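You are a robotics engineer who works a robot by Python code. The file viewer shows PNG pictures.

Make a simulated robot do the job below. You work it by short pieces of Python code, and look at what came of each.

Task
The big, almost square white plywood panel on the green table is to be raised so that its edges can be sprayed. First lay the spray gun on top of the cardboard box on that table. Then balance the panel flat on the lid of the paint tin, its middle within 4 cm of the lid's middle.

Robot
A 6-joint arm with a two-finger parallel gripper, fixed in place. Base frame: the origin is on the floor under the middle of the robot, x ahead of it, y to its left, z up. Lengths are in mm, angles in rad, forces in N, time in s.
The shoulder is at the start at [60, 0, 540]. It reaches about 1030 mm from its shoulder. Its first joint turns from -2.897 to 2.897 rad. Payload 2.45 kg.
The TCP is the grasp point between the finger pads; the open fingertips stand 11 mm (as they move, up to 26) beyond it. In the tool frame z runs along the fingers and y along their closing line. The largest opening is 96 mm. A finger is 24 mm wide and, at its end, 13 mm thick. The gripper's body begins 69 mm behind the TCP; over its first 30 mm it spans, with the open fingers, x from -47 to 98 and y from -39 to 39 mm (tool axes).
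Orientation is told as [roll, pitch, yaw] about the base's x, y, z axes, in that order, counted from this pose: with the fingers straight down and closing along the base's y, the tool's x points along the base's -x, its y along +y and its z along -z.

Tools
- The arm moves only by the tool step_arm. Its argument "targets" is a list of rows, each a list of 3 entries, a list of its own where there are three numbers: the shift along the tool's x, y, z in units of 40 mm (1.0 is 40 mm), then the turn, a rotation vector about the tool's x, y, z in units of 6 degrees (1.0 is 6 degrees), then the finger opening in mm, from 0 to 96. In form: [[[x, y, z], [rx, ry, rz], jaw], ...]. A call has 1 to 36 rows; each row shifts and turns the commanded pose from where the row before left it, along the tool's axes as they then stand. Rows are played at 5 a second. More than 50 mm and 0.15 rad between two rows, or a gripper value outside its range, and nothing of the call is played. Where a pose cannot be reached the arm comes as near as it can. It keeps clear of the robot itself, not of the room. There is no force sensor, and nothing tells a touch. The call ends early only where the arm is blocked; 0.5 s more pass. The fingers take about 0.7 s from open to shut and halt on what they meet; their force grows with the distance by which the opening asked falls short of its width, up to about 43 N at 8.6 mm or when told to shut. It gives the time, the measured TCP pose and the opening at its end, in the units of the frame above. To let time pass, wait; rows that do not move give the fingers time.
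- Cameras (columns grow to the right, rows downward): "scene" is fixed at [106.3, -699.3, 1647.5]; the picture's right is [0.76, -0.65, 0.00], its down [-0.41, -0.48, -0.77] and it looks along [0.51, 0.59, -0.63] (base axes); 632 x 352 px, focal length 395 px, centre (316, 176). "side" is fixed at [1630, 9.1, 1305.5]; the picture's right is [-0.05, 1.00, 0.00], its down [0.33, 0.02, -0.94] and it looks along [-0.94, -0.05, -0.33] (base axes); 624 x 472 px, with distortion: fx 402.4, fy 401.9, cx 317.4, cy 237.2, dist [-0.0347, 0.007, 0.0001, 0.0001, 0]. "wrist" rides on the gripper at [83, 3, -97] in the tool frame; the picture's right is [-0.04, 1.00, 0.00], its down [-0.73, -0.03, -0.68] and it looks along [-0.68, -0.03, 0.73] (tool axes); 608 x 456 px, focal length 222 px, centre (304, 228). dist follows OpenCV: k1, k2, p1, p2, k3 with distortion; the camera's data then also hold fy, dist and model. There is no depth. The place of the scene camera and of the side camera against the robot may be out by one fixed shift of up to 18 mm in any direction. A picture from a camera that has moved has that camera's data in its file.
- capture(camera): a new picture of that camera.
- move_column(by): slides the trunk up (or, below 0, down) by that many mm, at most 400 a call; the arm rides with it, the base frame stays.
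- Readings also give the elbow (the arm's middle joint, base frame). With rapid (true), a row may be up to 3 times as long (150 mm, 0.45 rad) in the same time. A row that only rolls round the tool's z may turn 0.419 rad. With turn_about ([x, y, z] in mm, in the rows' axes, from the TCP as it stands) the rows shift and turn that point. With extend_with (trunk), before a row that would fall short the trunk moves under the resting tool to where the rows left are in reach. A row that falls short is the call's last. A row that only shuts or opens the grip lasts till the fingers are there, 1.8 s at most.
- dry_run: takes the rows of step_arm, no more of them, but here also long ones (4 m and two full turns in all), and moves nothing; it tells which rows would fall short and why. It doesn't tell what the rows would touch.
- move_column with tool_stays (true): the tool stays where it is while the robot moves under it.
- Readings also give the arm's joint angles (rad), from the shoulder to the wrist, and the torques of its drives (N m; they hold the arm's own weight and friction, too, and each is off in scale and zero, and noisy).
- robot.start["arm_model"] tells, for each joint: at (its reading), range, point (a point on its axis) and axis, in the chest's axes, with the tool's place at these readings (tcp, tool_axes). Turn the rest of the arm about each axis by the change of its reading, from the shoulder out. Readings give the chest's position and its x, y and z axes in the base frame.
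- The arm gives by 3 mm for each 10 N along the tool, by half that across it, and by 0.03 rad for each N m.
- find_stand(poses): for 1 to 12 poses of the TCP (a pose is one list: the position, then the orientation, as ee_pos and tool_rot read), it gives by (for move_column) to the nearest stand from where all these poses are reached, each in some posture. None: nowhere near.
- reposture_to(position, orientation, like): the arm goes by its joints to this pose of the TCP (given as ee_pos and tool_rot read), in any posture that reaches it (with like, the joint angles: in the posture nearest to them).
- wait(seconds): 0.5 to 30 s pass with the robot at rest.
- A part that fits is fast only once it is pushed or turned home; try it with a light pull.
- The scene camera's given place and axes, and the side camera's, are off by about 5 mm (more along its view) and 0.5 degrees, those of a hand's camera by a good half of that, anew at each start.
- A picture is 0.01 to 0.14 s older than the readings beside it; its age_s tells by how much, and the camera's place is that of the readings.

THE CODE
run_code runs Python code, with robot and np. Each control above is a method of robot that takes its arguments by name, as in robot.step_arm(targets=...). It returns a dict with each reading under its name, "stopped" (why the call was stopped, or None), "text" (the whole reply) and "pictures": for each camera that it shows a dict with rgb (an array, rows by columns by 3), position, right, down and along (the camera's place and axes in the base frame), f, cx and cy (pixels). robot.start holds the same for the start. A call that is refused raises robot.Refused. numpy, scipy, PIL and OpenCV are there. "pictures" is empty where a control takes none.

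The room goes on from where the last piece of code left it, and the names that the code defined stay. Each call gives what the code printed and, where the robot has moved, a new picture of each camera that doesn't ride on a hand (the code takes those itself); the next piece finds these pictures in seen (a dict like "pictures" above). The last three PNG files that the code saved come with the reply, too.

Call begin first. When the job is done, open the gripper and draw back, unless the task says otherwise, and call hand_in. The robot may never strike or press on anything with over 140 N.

Request:
begin()

```text
The code runs in /workdir/runs/start0.
t: 0.0
ee_pos: [366.4, 4.1, 848.1]
tool_rot: [0.0, -0.001, 0.001]
opening: 95.8
joint angles: [-0.01, -0.244, 0.0, 1.613, 0.0, 1.772, 0.01]
joint torques: [0.12, -7.64, 0.0, -9.13, 0.01, 0.14, -0.07]
elbow: [-1.5, 0.7, 953.0]
trunk travel left (down, up): [-75.0, 75.0]
chest position: [0.7, 0.2, 540.7]
chest axes: [[1.0, 0.0, 0.0], [0.0, 1.0, -0.0001], [0.0, 0.0001, 1.0]]
at 0 s; pictures: scene, side
```

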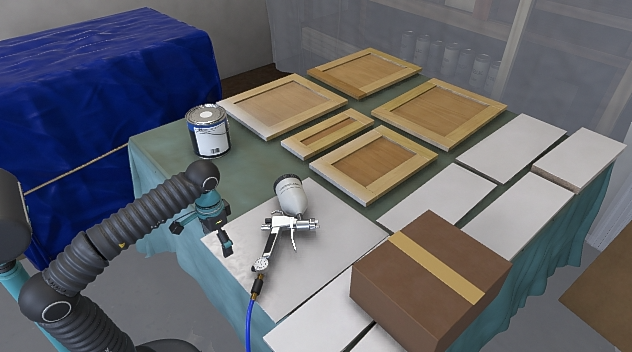

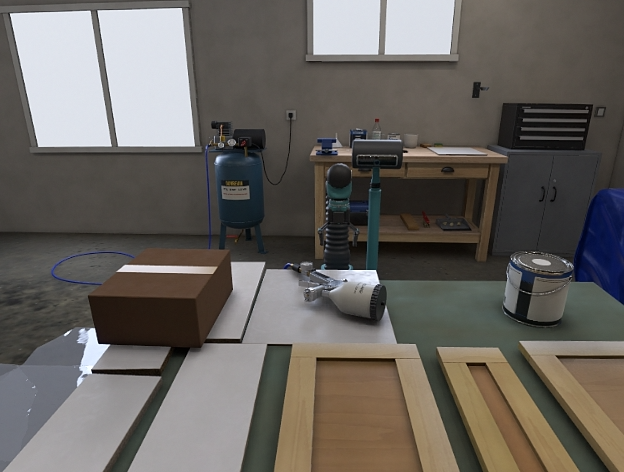

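```python
import numpy as np, cv2
from PIL import Image
s=robot.start
for k,v in s.items():
    if k not in('pictures',): print(k, v)
for k,v in s['pictures'].items():
    print(k,{a:b for a,b in v.items() if a!='rgb'})
def save(p,name,sc=2,crop=None):
    im=Image.fromarray(p['rgb'] if isinstance(p,dict) else p)
    if crop: im=im.crop(crop)
    im=im.resize((int(im.width*sc),int(im.height*sc)),Image.LANCZOS); im.save(name)
save(s['pictures']['scene'],'a.png',2.5)
save(s['pictures']['side'],'b.png',2.5)
w=robot.capture(camera='wrist')
print(w['text'])
save(w['pictures']['wrist'],'c.png',2)
```

```text
stopped None
text t: 0.0
ee_pos: [366.4, 4.1, 848.1]
tool_rot: [0.0, -0.001, 0.001]
opening: 95.8
joint angles: [-0.01, -0.244, 0.0, 1.613, 0.0, 1.772, 0.01]
joint torques: [0.12, -7.64, 0.0, -9.13, 0.01, 0.14, -0.07]
elbow: [-1.5, 0.7, 953.0]
trunk travel left (down, up): [-75.0, 75.0]
chest position: [0.7, 0.2, 540.7]
chest axes: [[1.0, 0.0, 0.0], [0.0, 1.0, -0.0001], [0.0, 0.0001, 1.0]]
t 0.0
ee_pos [366.4, 4.1, 848.1]
tool_rot [0.0, -0.001, 0.001]
opening 95.8
joint angles [-0.01, -0.244, 0.0, 1.613, 0.0, 1.772, 0.01]
joint torques [0.12, -7.64, 0.0, -9.13, 0.01, 0.14, -0.07]
elbow [-1.5, 0.7, 953.0]
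trunk travel left (down, up) [-75.0, 75.0]
chest position [0.7, 0.2, 540.7]
chest axes [[1.0, 0.0, 0.0], [0.0, 1.0, -0.0001], [0.0, 0.0001, 1.0]]
arm_model {'at': [-0.01117, -0.24347, 0.0, 1.61321, 0.0, 1.77186, 0.01117], 'range': [[-2.86234, 2.86234], [-1.46608, 2.05949], [0.0, 0.0], [0.03491, 2.56563], [-2.86234, 2.86234], [-2.00713, 2.00713], [-3.00197, 3.00197]], 'point': [[60.0, 0.0, -174.9], [60.0, 0.0, 0.1], [29.9, -0.4, 121.2], [-1.4, -0.8, 413.5], [111.0, 0.5, 477.2], [366.8, 3.4, 529.4], [366.8, 3.4, 459.4]], 'axis': [[0.0, 0.0001, -1.0], [-0.0112, 0.9999, 0.0001], [0.0, 0.0, 0.0], [-0.0112, 0.9999, 0.0001], [0.9798, 0.011, 0.1998], [-0.0112, 0.9999, 0.0001], [0.0, 0.0001, -1.0]], 'slides': [False, False, False, False, False, False, False], 'tcp': [366.8, 3.4, 307.8], 'tool_axes': [[-1.0, 0.0, 0.0], [0.0, 1.0, 0.0001], [0.0, 0.0001, -1.0]]}
scene {'position': array([ 106.3, -699.3, 1647.5]), 'right': array([ 0.7558, -0.6548,  0.    ]), 'down': array([-0.4142, -0.4782, -0.7745]), 'along': array([ 0.5071,  0.5854, -0.6326]), 'f': 394.9, 'cx': 316.0, 'cy': 176.0, 'age_s': 0.045}
wrist {'position': array([284.6,   6.8, 945.7]), 'right': array([0.0388, 0.9992, 0.0012]), 'down': array([ 0.7318, -0.0292,  0.6809]), 'along': array([ 0.6805, -0.0255, -0.7324]), 'f': 221.9, 'cx': 304.0, 'cy': 228.0, 'age_s': 0.028}
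side {'position': array([1630. ,    9.1, 1305.5]), 'right': array([-0.0481,  0.9988,  0.    ]), 'down': array([ 0.3339,  0.0161, -0.9425]), 'along': array([-0.9414, -0.0454, -0.3343]), 'f': 402.4, 'cx': 317.4, 'cy': 237.2, 'fy': 401.9, 'dist': array([-0.0347,  0.007 ,  0.0001,  0.0001,  0.    ]), 'model': 'radial', 'age_s': 0.024}
taken
at 0 s; pictures: a.png, b.png, c.png
```

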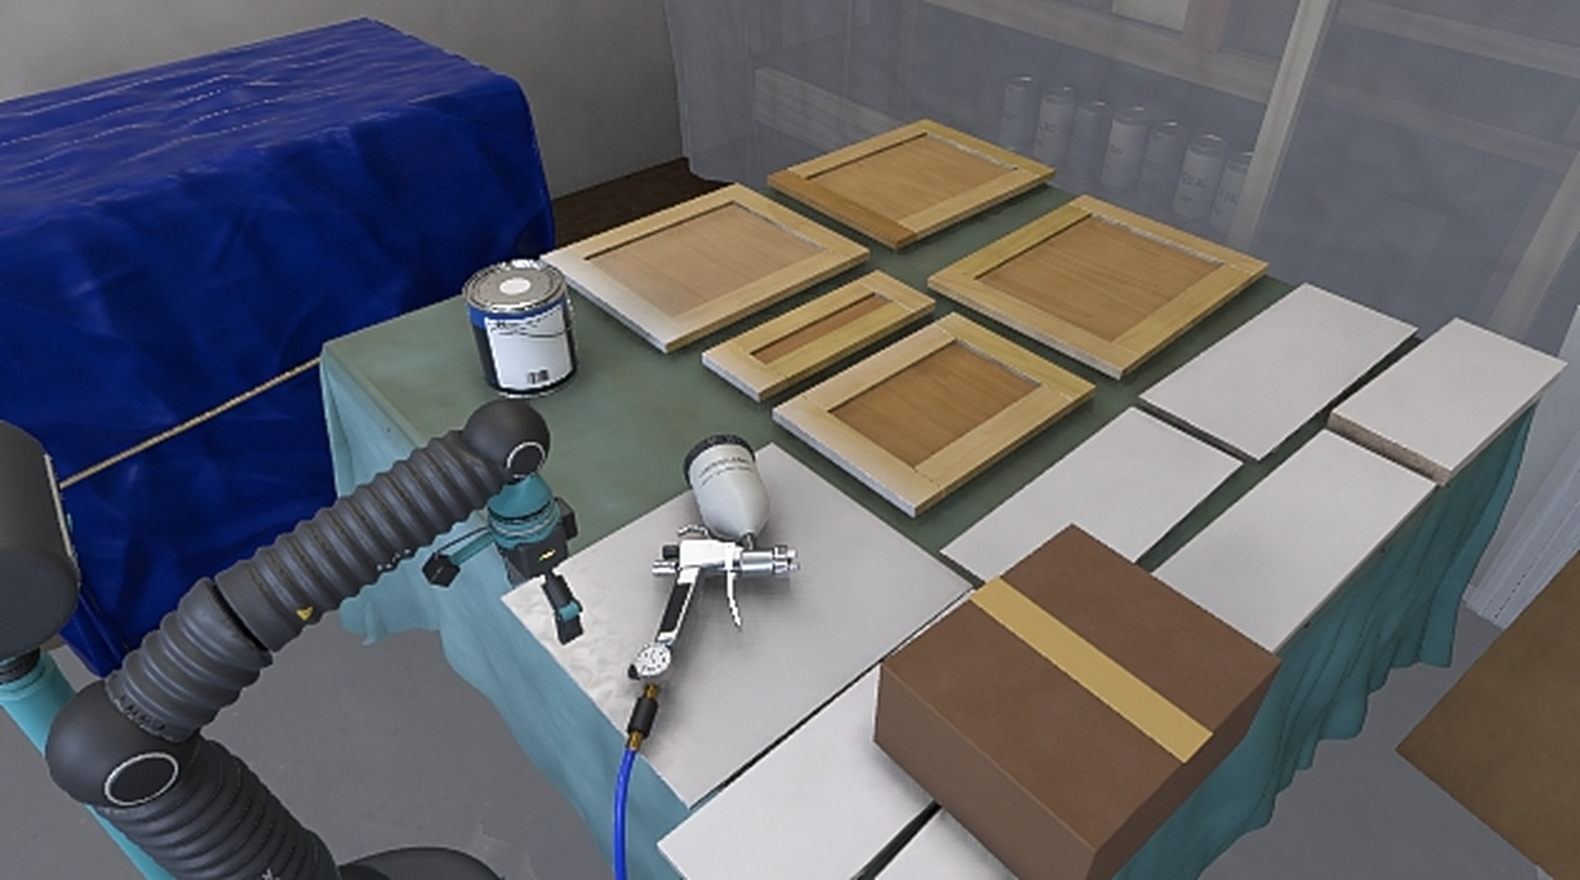

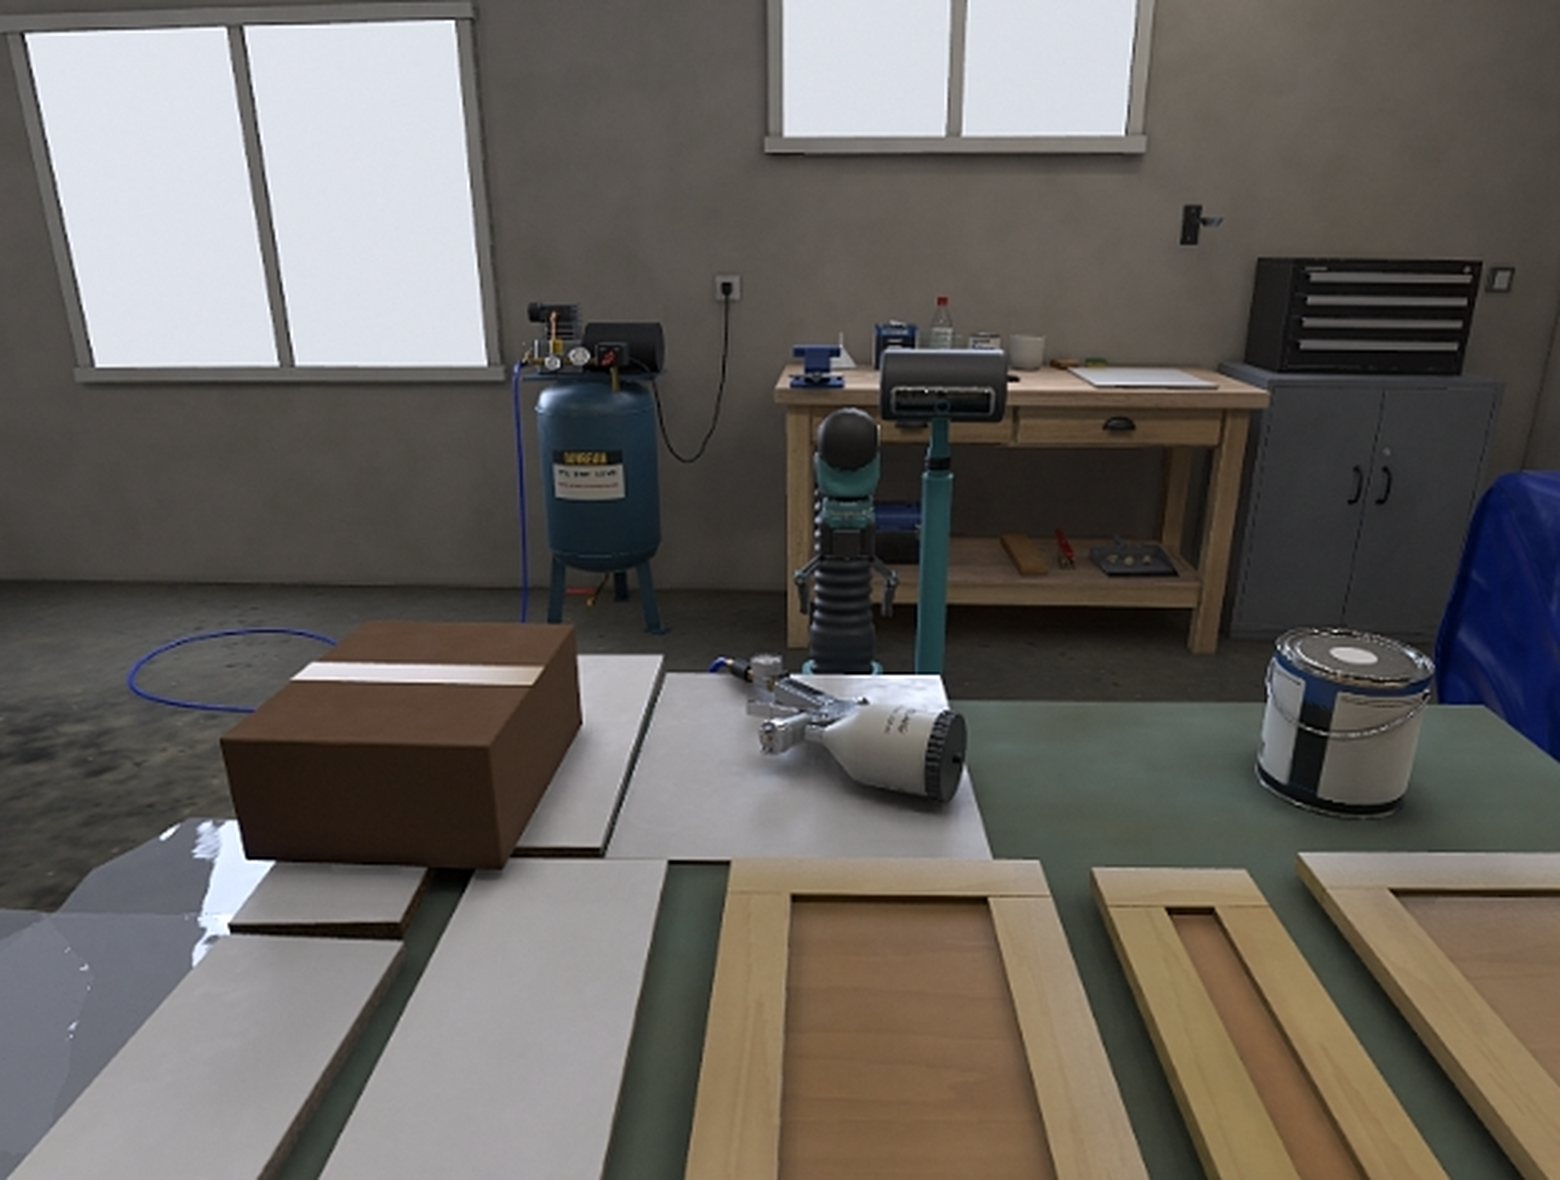

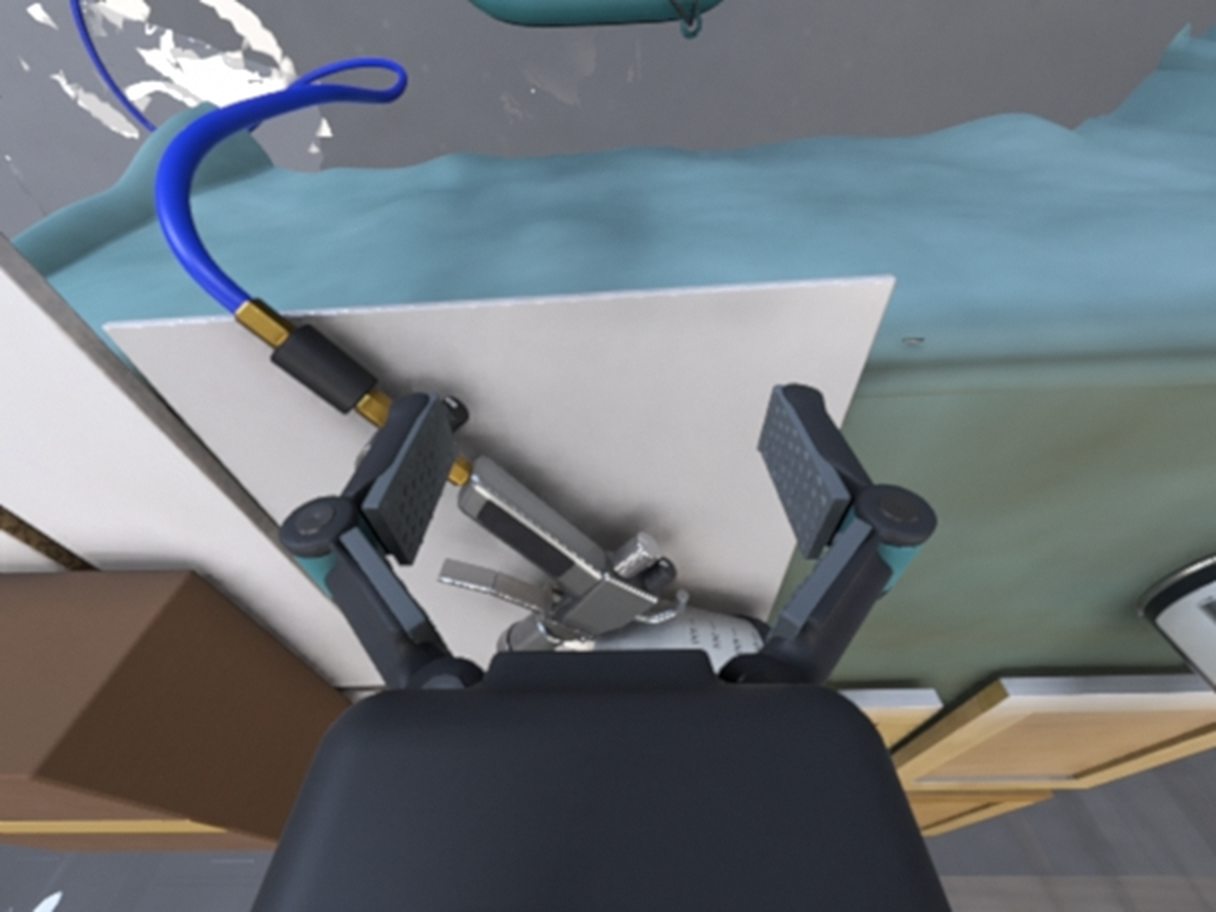

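```python
from scipy.spatial.transform import Rotation as Rot
S0=s['pictures']['scene']; D0=s['pictures']['side']; W0=w['pictures']['wrist']
def ray(p,u,v):
    fy=p.get('fy',p['f'])
    if 'dist' in p:
        K=np.array([[p['f'],0,p['cx']],[0,fy,p['cy']],[0,0,1]])
        x,y=cv2.undistortPoints(np.array([[[u,v]]],float),K,np.array(p['dist']))[0,0]
    else: x=(u-p['cx'])/p['f']; y=(v-p['cy'])/fy
    d=np.array(p['right'])*x+np.array(p['down'])*y+np.array(p['along'])
    return np.array(p['position'],float),d/np.linalg.norm(d)
def proj(p,P):
    d=np.array(P,float)-p['position']
    x,y,z=d@p['right'],d@p['down'],d@p['along']
    x/=z;y/=z
    if 'dist' in p:
        k=p['dist'];r2=x*x+y*y;g=1+k[0]*r2+k[1]*r2*r2
        x*=g;y*=g
    return np.array([p['cx']+p['f']*x,p['cy']+p.get('fy',p['f'])*y])
def tri(*obs):
    A=np.zeros((3,3));b=np.zeros(3);R=[]
    for p,u,v in obs:
        o,d=ray(p,u,v);M=np.eye(3)-np.outer(d,d);A+=M;b+=M@o;R.append((o,M))
    X=np.linalg.solve(A,b)
    return X.round(1),[round(float(np.linalg.norm(M@(X-o))),1) for o,M in R]
def onz(p,u,v,z):
    o,d=ray(p,u,v);return (o+d*(z-o[2])/d[2]).round(1)
def a(u,v): return (S0,u/2.5,v/2.5)
def b(u,v): return (D0,u/2.5,v/2.5)
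def c(u,v): return (W0,u/2,v/2)
print('A',tri(a(503,597),b(941,675),c(893,277)),tri(a(503,597),b(941,675)))
print('D',tri(a(692,806),b(665,673),c(104,325)),tri(a(692,806),b(665,673)))
print('box top',tri(a(880,661),b(575,625)),tri(a(1072,523),b(490,746)),tri(a(1281,660),b(220,741)),tri(a(1092,878),b(368,621)))
print('box top3',tri(a(880,661),b(575,625),c(192,572)))
print('box bot',tri(a(874,738),b(581,722)))
print('tin',tri(a(515,286),b(1353,656)))
print('gauge',tri(a(654,659),b(766,660)))
print('nozzle',tri(a(799,566),b(765,738)))
print('door',tri(a(773,405),b(1040,860)),tri(a(915,502),b(731,857)))
```

```text
A (array([371. , 143.2, 739. ]), [2.0, 7.4, 6.3]) (array([372. , 145.9, 740.7]), [4.3, 4.3])
D (array([ 376.9, -233.2,  744.5]), [3.2, 6.4, 6.1]) (array([ 380.2, -229.9,  740.9]), [2.9, 2.9])
box top (array([ 564.5, -298.1,  882.2]), [3.6, 3.6]) (array([ 858.9, -301.2,  882.6]), [5.7, 5.7]) (array([ 856.4, -550.1,  880.6]), [4.2, 4.2]) (array([ 542.7, -557.6,  874.8]), [5.4, 5.4])
box top3 (array([ 549.1, -288.7,  838.1]), [36.5, 39.1, 59.6])
box bot (array([ 564. , -300. ,  757.4]), [3.4, 3.4])
tin (array([640.5, 547.9, 892.2]), [2.1, 2.1])
gauge (array([438.5, -86.8, 787.9]), [3.3, 3.3])
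nozzle (array([650.6, -77. , 783.8]), [8.8, 8.8])
door (array([844.1, 193.4, 770.8]), [2.6, 2.6]) (array([849.5, -87.9, 769.6]), [2.3, 2.3])
at 0 s; pictures: none, as the robot has not moved
```

```python
R0=np.diag([-1.,1,-1])
def Rm(rpy): return Rot.from_euler('xyz',rpy).as_matrix()@R0
def rpy(R): return Rot.from_matrix(R@R0.T).as_euler('xyz')
st={'last':s,'jaw':96}
def cur():
    r=st['last'];return np.array(r['ee_pos'],float),Rm(r['tool_rot'])
def mkrows(way,start=None,step=30,rstep=0.1,jaw=None):
    p,R=start if start is not None else cur()
    rows=[];j=st['jaw'] if jaw is None else jaw
    for P,Q in way:
        P=np.array(P,float); Q=R if Q is None else Q
        rv=Rot.from_matrix(R.T@Q).as_rotvec()
        n=max(1,int(np.ceil(max(np.linalg.norm(P-p)/step,np.linalg.norm(rv)/rstep))))
        dp=(P-p)/n;dR=Rot.from_rotvec(rv/n).as_matrix()
        for i in range(n):
            rows.append([(R.T@dp/40).tolist(),(rv/n/np.radians(6)).tolist(),float(j)])
            R=R@dR
        p=P;R=Q
    return rows
def brief(r):
    print('t',r['t'],'pos',r['ee_pos'],'rot',r['tool_rot'],'open',r['opening'],'stopped',r['stopped']);print('   q',r['joint angles'],'tq',r['joint torques'],'chest z',r['chest position'][2])
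def play(rows,**kw):
    for i in range(0,len(rows),36):
        r=robot.step_arm(targets=rows[i:i+36],**kw);st['last']=r
        if r['stopped']: print(r['text']);break
    st['jaw']=rows[-1][2]
    brief(r);return r
def go(way,step=30,rstep=0.1,jaw=None,**kw): return play(mkrows(way,step=step,rstep=rstep,jaw=jaw),**kw)
def dry(way,start=None):
    r=robot.dry_run(targets=mkrows(way,step=60,rstep=0.2)[:36]);print(r['text'])
def grip(j,n=1): return play([[[0,0,0],[0,0,0],float(j)]]*n)
def cap(cam='wrist'): return robot.capture(camera=cam)['pictures'][cam]
dry([([480,-20,980],Rm([0,0,0]))])
r=go([([480,-20,980],Rm([0,0,0]))])
print(r['text'])
W1=cap();save(W1,'c.png',2.5)
```

```text
would fall short: row 3 (row 3: joint 5 at its end (1 is at the shoulder); short by 59.0 mm and 0.0 rad; no clear posture reaches the last pose from here; it does with the tool turned by [0.367, -0.367, 0.0] rad about the base axes; with extend_with the robot looks for a place from which the rows are in reach)
t 1.5 pos [441.6, -12.3, 934.8] rot [0.0, 0.001, 0.001] open 95.8 stopped None
   q [0.033, 0.031, 0.0, 1.093, 0.0, 2.018, -0.033] tq [0.48, -16.11, -0.03, -8.04, -0.04, 0.06, -0.12] chest z 540.7
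t: 1.5
ee_pos: [441.6, -12.3, 934.8]
tool_rot: [0.0, 0.001, 0.001]
opening: 95.8
joint angles: [0.033, 0.031, 0.0, 1.093, 0.0, 2.018, -0.033]
joint torques: [0.48, -16.11, -0.03, -8.04, -0.04, 0.06, -0.12]
elbow: [111.1, -2.4, 954.7]
out of reach, approached as far as the arm can: row 5 (row 5: joint 5 at its end (1 is at the shoulder); short by 31.0 mm and 0.0 rad)
joints allow a turn about the tool's z of: [2.967, -2.967]
trunk travel left (down, up): [-75.0, 75.0]
chest position: [0.7, 0.2, 540.7]
chest axes: [[1.0, 0.0, -0.0001], [0.0, 1.0, -0.0001], [0.0001, 0.0001, 1.0]]
at 2 s; pictures: scene, side, c.png
```

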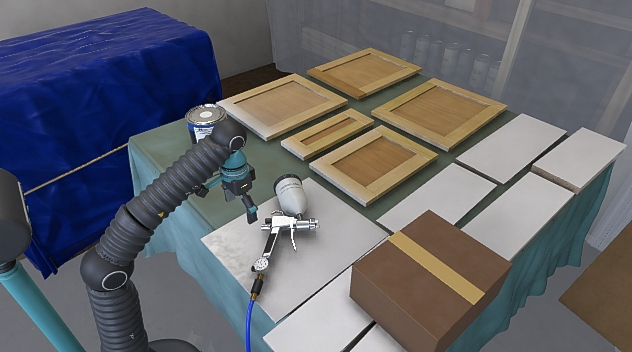

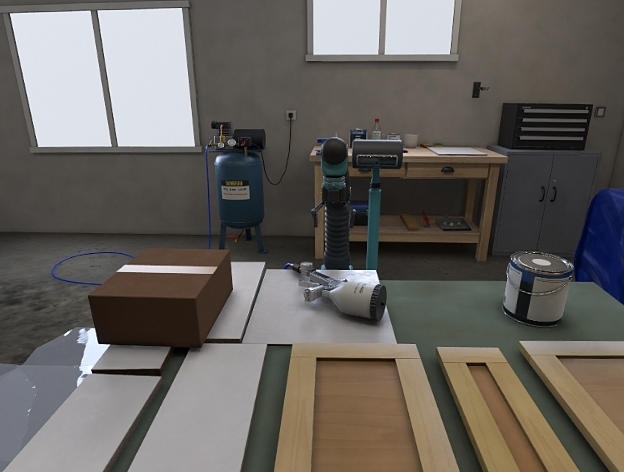

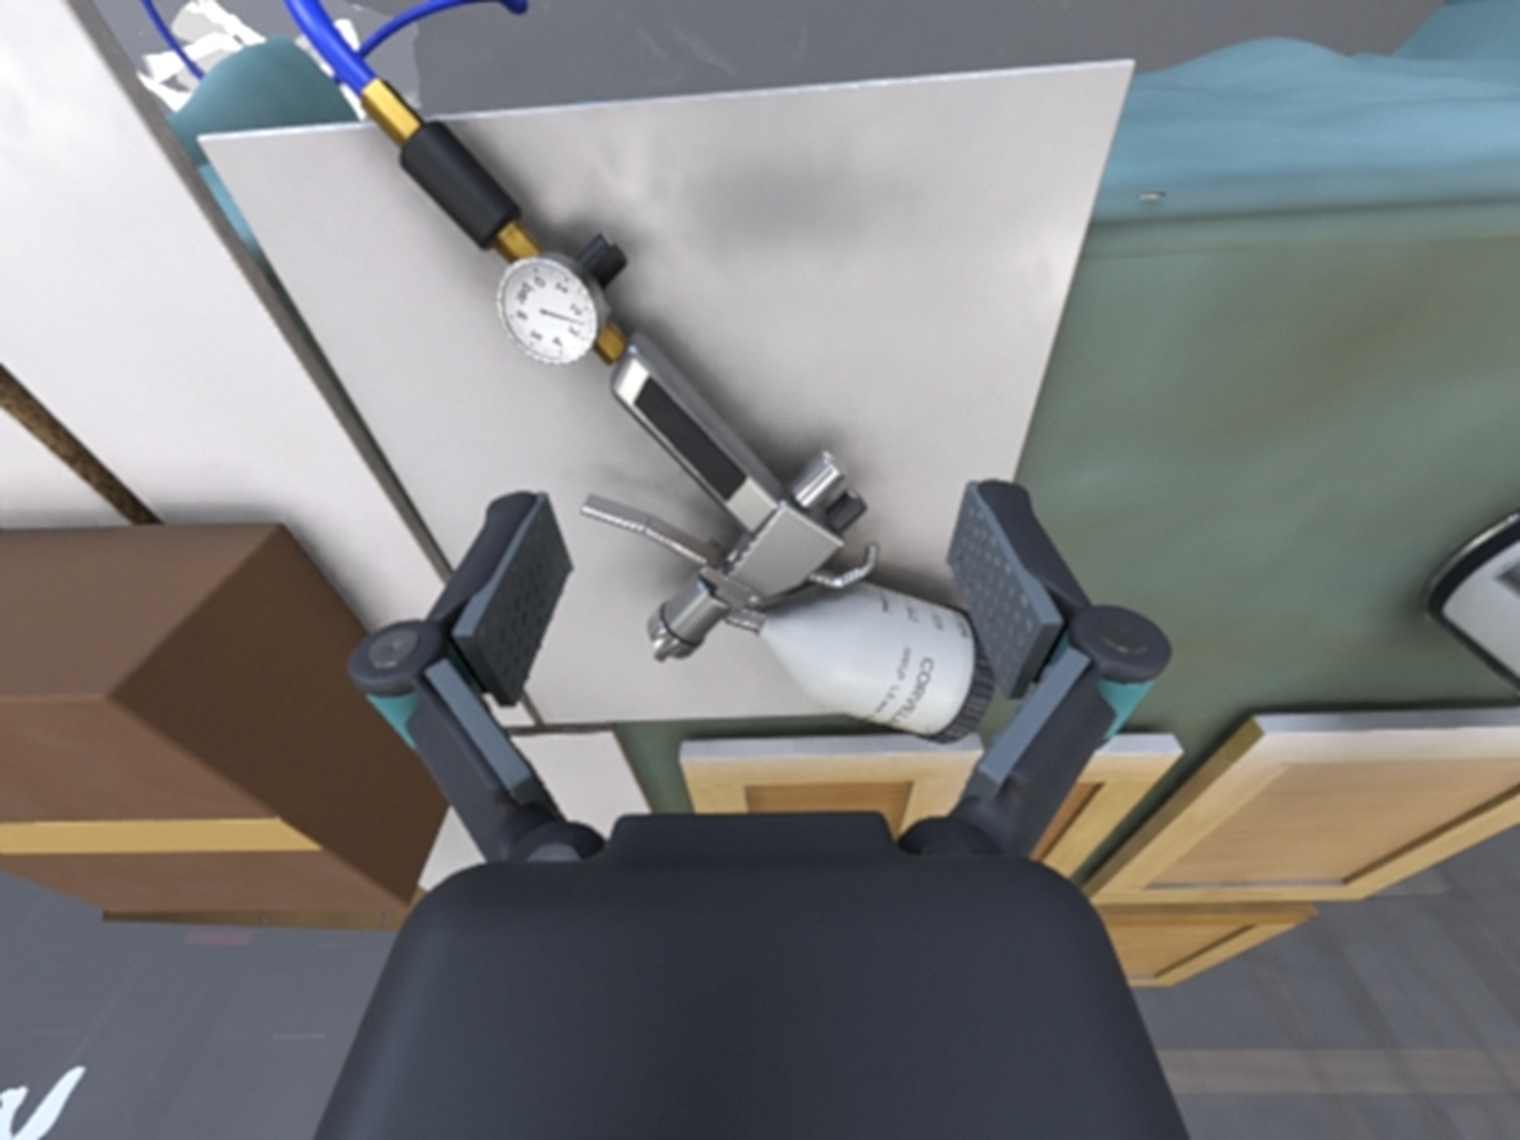

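```python
am=s['arm_model']
from scipy.optimize import least_squares
IDX=[0,1,3,4,5,6]
def fk(q,cz,allpts=False):
    T=np.eye(4);pts=[]
    for i in range(7):
        pts.append((T@np.r_[am['point'][i],1])[:3]+[0.7,0.2,cz])
        if i==2: continue
        ax=np.array(am['axis'][i]);ax=ax/np.linalg.norm(ax);pt=np.array(am['point'][i])
        R=Rot.from_rotvec(ax*(q[i]-am['at'][i])).as_matrix()
        M=np.eye(4);M[:3,:3]=R;M[:3,3]=pt-R@pt;T=T@M
    p=(T@np.r_[am['tcp'],1])[:3]+[0.7,0.2,cz];R=T[:3,:3]@np.array(am['tool_axes']).T
    return (p,R,pts) if allpts else (p,R)
LO=np.array([am['range'][i][0] for i in IDX]);HI=np.array([am['range'][i][1] for i in IDX])
def ik(P,Q,cz,q0=None):
    q0=np.array(st['last']['joint angles'] if q0 is None else q0,float)
    def f(x):
        q=np.zeros(7);q[IDX]=x;p,R=fk(q,cz)
        return np.r_[p-P,300*Rot.from_matrix(R@Q.T).as_rotvec()]
    o=least_squares(f,np.clip(q0[IDX],LO+1e-3,HI-1e-3),bounds=(LO,HI))
    q=np.zeros(7);q[IDX]=o.x
    return q.round(3),round(float(np.linalg.norm(o.fun)),1)
print(fk(r['joint angles'],540.7))
def go(way,step=30,rstep=0.1,jaw=None,check=True,**kw):
    rows=mkrows(way,step=step,rstep=rstep,jaw=jaw)
    if check:
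        t=robot.dry_run(targets=mkrows(way,step=50,rstep=0.15)[:36])['text']
        if 'fall short' in t and not t.startswith('no'):
            print('DRY:',t);return None
    return play(rows,**kw)
r=robot.move_column(by=75);st['last']=r;brief(r)
W2=cap();save(W2,'a.png',2.5)
dry([([540,-20,930],Rm([0,0,0]))])
r=go([([540,-20,930],Rm([0,0,0]))])
W3=cap();save(W3,'b.png',2.5)
```

```text
(array([442.31165813, -12.4312664 , 935.76484619]), array([[-9.99999920e-01,  2.63163680e-09, -3.99782615e-04],
       [-4.26178982e-08,  9.99999999e-01,  1.13185342e-04],
       [ 3.99782611e-04,  1.13185350e-04, -9.99999919e-01]]))
t 2.9 pos [440.7, -12.1, 1009.5] rot [0.0, -0.005, 0.001] open 95.8 stopped None
   q [0.033, 0.026, 0.0, 1.101, 0.0, 2.009, -0.033] tq [0.2, -14.77, 0.04, -8.24, -0.01, 0.21, -0.08] chest z 615.1
every row is in reach
t 4.4 pos [540.3, -22.4, 929.7] rot [0.001, -0.002, 0.002] open 95.8 stopped None
   q [0.047, 0.194, 0.0, 1.121, 0.0, 1.827, -0.047] tq [0.02, -22.27, -0.02, -8.66, -0.05, 0.0, -0.06] chest z 615.2
at 4 s; pictures: scene, side, a.png, b.png
```

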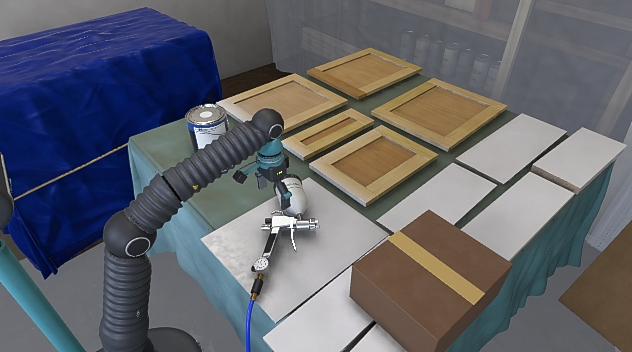

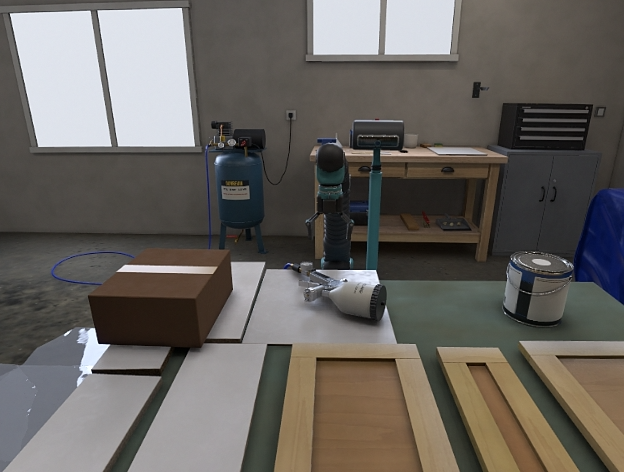

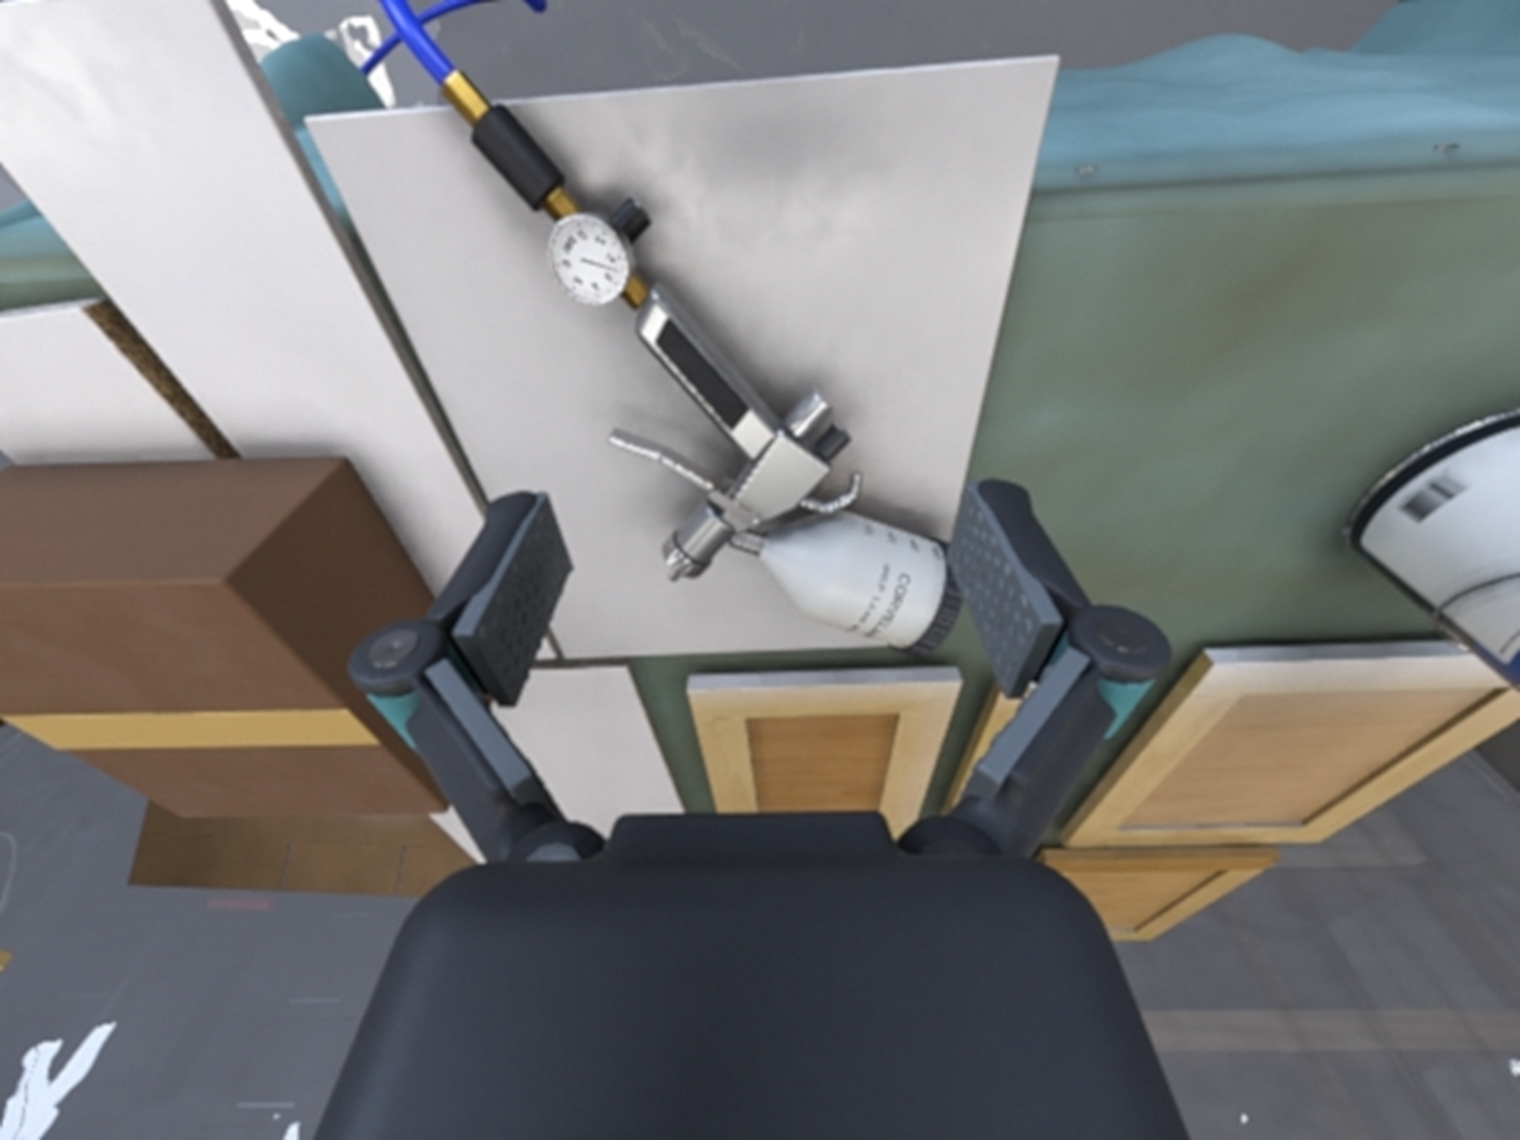

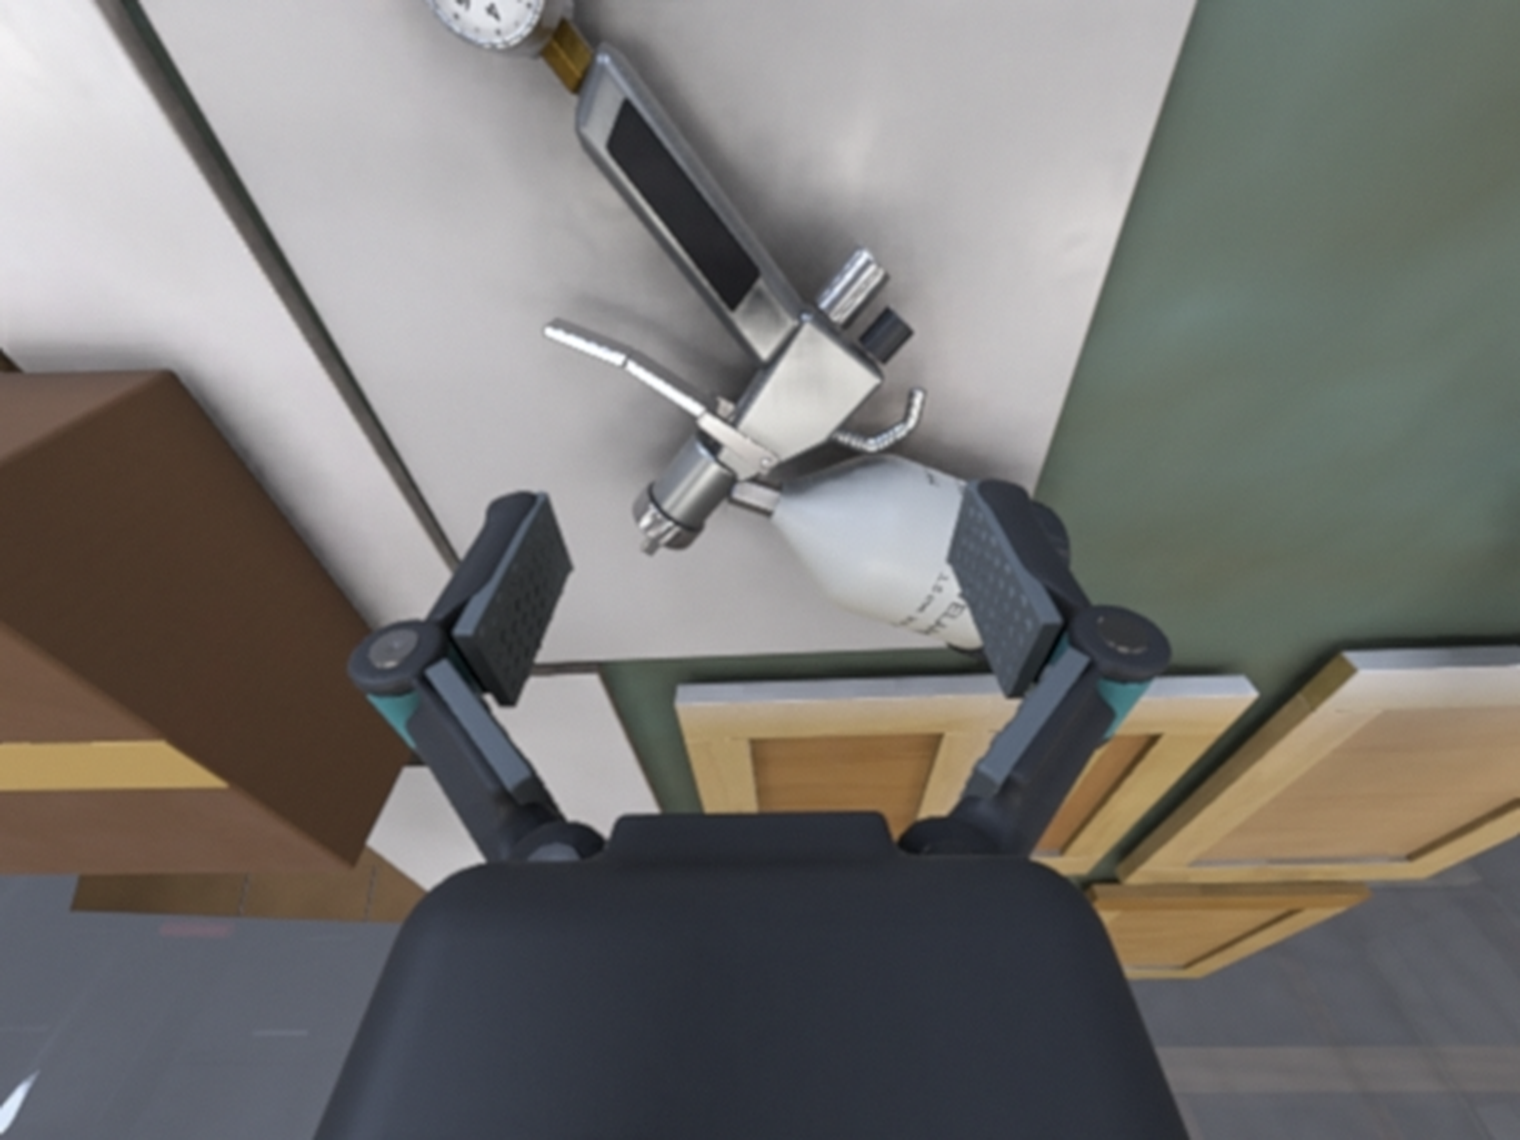

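```python
def o(p,u,v,sc=2.5): return (p,(u+.5)/sc-.5,(v+.5)/sc-.5)
F={
'A':[c(893,277),o(W1,1134,62),o(W2,1058,57)],
'D':[c(104,325),o(W1,198,137),o(W2,306,118)],
'C':[o(W1,545,724),o(W2,563,658),a(975,588)],
'gauge':[o(W1,549,311),o(W2,588,261),a(654,659)],
'grip black low-left':[c(476,520),o(W1,633,404),o(W2,657,343),o(W3,607,146)],
'grip black low-right':[c(488,501),o(W1,650,376),o(W2,670,319),o(W3,627,98)],
'grip black up-left':[c(555,580),o(W1,728,501),o(W2,732,431),o(W3,734,310)],
'grip black up-right':[c(574,563),o(W1,746,478),o(W2,748,409),o(W3,761,273)],
'body rear bottom':[c(607,574),o(W1,785,503),o(W2,782,431),o(W3,808,317)],
'body rear top':[c(659,600),o(W1,843,543),o(W2,830,466),o(W3,881,378)],
'trigger tip':[c(440,579),o(W1,584,510),o(W2,611,438),o(W3,546,331)],
'nozzle':[o(W1,660,656),o(W2,674,577),o(W3,648,550)],
'cup neck':[o(W1,762,625),o(W2,762,547),o(W3,777,502)],
'hook':[c(683,594),o(W1,872,547),o(W2,857,477),o(W3,919,392)],
'box top NL':[c(32,777),o(W1,108,697),o(W2,226,580)],
'box bot NL':[c(192,572),o(W1,279,524),o(W2,347,459),o(W3,172,371)],
'box top FL':[o(W1,408,903),o(W2,446,811),o(W3,355,865)],
'hose brass':[c(243,309),o(W1,369,87),o(W2,450,77)],
}
for k,v in F.items(): print(k,*tri(*v))
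```

```text
A [366.3 131.6 745.7] [0.1, 0.5, 0.5]
D [ 374.  -240.4  746. ] [1.0, 0.9, 0.3]
C [ 808.  -231.4  750. ] [1.1, 1.8, 1.2]
gauge [432.  -98.8 799. ] [1.5, 0.9, 2.3]
grip black low-left [477.6 -74.4 787.1] [0.5, 1.2, 0.6, 1.3]
grip black low-right [465.6 -65.3 783.9] [0.7, 0.6, 0.2, 1.1]
grip black up-left [531.1 -34.6 793.4] [1.5, 0.8, 0.6, 2.1]
grip black up-right [519.3 -23.4 789.2] [0.3, 1.0, 1.3, 2.1]
body rear bottom [537.6  -3.5 786.1] [0.2, 0.8, 1.4, 1.3]
body rear top [562.5  29.1 791.3] [1.8, 1.1, 2.6, 1.4]
trigger tip [ 538.4 -114.2  786.1] [0.7, 0.8, 1.6, 1.3]
nozzle [653.6 -89.6 796.3] [0.9, 1.2, 1.0]
cup neck [622.8 -19.2 798.8] [0.9, 0.9, 1.7]
hook [576.6  48.9 779.9] [0.8, 1.4, 1.1, 1.7]
box top NL [ 557.1 -309.6  889.3] [0.6, 0.7, 0.3]
box bot NL [ 558.6 -313.2  763. ] [1.2, 1.9, 0.4, 1.2]
box top FL [ 870.6 -328.2  879.4] [0.8, 1.0, 1.1]
hose brass [ 361.6 -153.8  762.8] [0.9, 0.6, 0.3]
at 4 s; pictures: none, as the robot has not moved
```

```python
def Rt(head,tilt,up=True):
    # fingers lean toward heading by tilt (deg from straight down); up: camera on the far/upper side
    h=np.radians(head);t=np.radians(tilt)
    z=np.array([np.cos(h)*np.sin(t),np.sin(h)*np.sin(t),-np.cos(t)])
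    x=np.array([np.cos(h)*np.cos(t),np.sin(h)*np.cos(t),np.sin(t)])*(1 if up else -1)
    return np.c_[x,np.cross(z,x),z]
for tilt in (25,30,35):
    q,e=ik([515,-36,778],Rt(37,tilt),615,[0,0.2,0,1.1,0,1.8,2.3]);print(tilt,'pick',q,e)
    q2,e=ik([515,-36,960],Rt(37,tilt),615,q);print('  up',q2,e)
    for hd in(-20,-10,0):
        for P in([635,-400,922],[635,-400,960],[660,-420,922]):
            print('   ',hd,P,*ik(P,Rt(hd,tilt),615,q2))
```

```text
25 pick [ 0.239 -0.076  0.     1.891  0.382  1.071  2.115] 0.0
  up [ 0.239 -0.032  0.     1.367  0.333  1.522  2.289] 0.0
    -20 [635, -400, 922] [0.648 0.626 0.    0.522 0.125 1.575 2.87 ] 0.0
    -20 [635, -400, 960] [0.648 0.743 0.    0.2   0.128 1.755 2.895] 11.8
    -20 [660, -420, 922] [0.65  0.804 0.    0.2   0.127 1.694 2.886] 11.8
    -10 [635, -400, 922] [0.673 0.673 0.    0.434 0.204 1.644 2.699] 0.0
    -10 [635, -400, 960] [0.673 0.747 0.    0.2   0.21  1.77  2.731] 15.7
    -10 [660, -420, 922] [0.673 0.808 0.    0.2   0.207 1.71  2.719] 15.9
    0 [635, -400, 922] [0.694 0.793 0.    0.2   0.281 1.794 2.559] 1.3
    0 [635, -400, 960] [0.696 0.754 0.    0.2   0.286 1.793 2.57 ] 21.4
    0 [660, -420, 922] [0.694 0.814 0.    0.2   0.281 1.733 2.554] 21.8
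30 pick [ 0.274 -0.098  0.     1.937  0.485  1.022  2.024] 0.0
  up [ 0.274 -0.065  0.     1.427  0.412  1.454  2.242] 0.0
    -20 [635, -400, 922] [0.657 0.519 0.    0.736 0.154 1.386 2.845] 0.0
    -20 [635, -400, 960] [0.657 0.648 0.    0.391 0.152 1.599 2.878] 0.0
    -20 [660, -420, 922] [0.657 0.707 0.    0.396 0.152 1.535 2.867] 0.0
    -10 [635, -400, 922] [0.686 0.553 0.    0.677 0.249 1.449 2.658] 0.0
    -10 [635, -400, 960] [0.686 0.746 0.    0.2   0.25  1.721 2.728] 1.7
    -10 [660, -420, 922] [0.686 0.807 0.    0.2   0.248 1.661 2.713] 1.8
    0 [635, -400, 922] [0.712 0.611 0.    0.576 0.333 1.544 2.49 ] 0.0
    0 [635, -400, 960] [0.713 0.754 0.    0.2   0.34  1.748 2.567] 8.5
    0 [660, -420, 922] [0.711 0.815 0.    0.2   0.336 1.689 2.548] 8.8
35 pick [ 0.309 -0.117  0.     1.983  0.598  0.982  1.922] 0.0
  up [ 0.309 -0.096  0.     1.486  0.496  1.391  2.187] 0.0
    -20 [635, -400, 922] [0.665 0.443 0.    0.889 0.19  1.228 2.815] 0.0
    -20 [635, -400, 960] [0.665 0.51  0.    0.671 0.183 1.377 2.844] 0.0
    -20 [660, -420, 922] [0.666 0.572 0.    0.674 0.186 1.312 2.831] 0.0
    -10 [635, -400, 922] [0.7   0.476 0.    0.836 0.303 1.297 2.614] 0.0
    -10 [635, -400, 960] [0.7   0.555 0.    0.593 0.294 1.454 2.663] 0.0
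    -10 [660, -420, 922] [0.698 0.619 0.    0.592 0.296 1.394 2.646] 0.0
    0 [635, -400, 922] [0.73  0.528 0.    0.75  0.399 1.397 2.436] 0.0
    0 [635, -400, 960] [0.73  0.64  0.    0.438 0.392 1.581 2.513] 0.0
    0 [660, -420, 922] [0.727 0.708 0.    0.427 0.391 1.528 2.494] 0.0
at 4 s; pictures: none, as the robot has not moved
```

```python
r=go([([520,-30,940],Rm([0,0,-1.2]))],rstep=0.14)
W4=cap();save(W4,'a.png',2.5)
r=go([([500,-45,940],Rm([0,0,np.radians(-143)])),([470,-70,930],Rt(37,33))],rstep=0.14)
W5=cap();save(W5,'b.png',2.5)
```

```text
t 6.6 pos [521.4, -28.3, 939.8] rot [-0.001, -0.002, -1.203] open 95.8 stopped None
   q [0.061, 0.152, 0.0, 1.15, -0.002, 1.84, 1.141] tq [0.38, -21.85, -0.03, -9.06, -0.01, 0.21, -0.04] chest z 615.1
t 10.0 pos [469.6, -70.2, 930.2] rot [-0.001, 0.577, -2.498] open 95.8 stopped None
   q [0.429, -0.173, 0.0, 1.628, 0.508, 1.412, 2.056] tq [-0.03, -10.58, -0.05, -10.02, 0.66, -0.45, -0.05] chest z 615.1
at 10 s; pictures: scene, side, a.png, b.png
```

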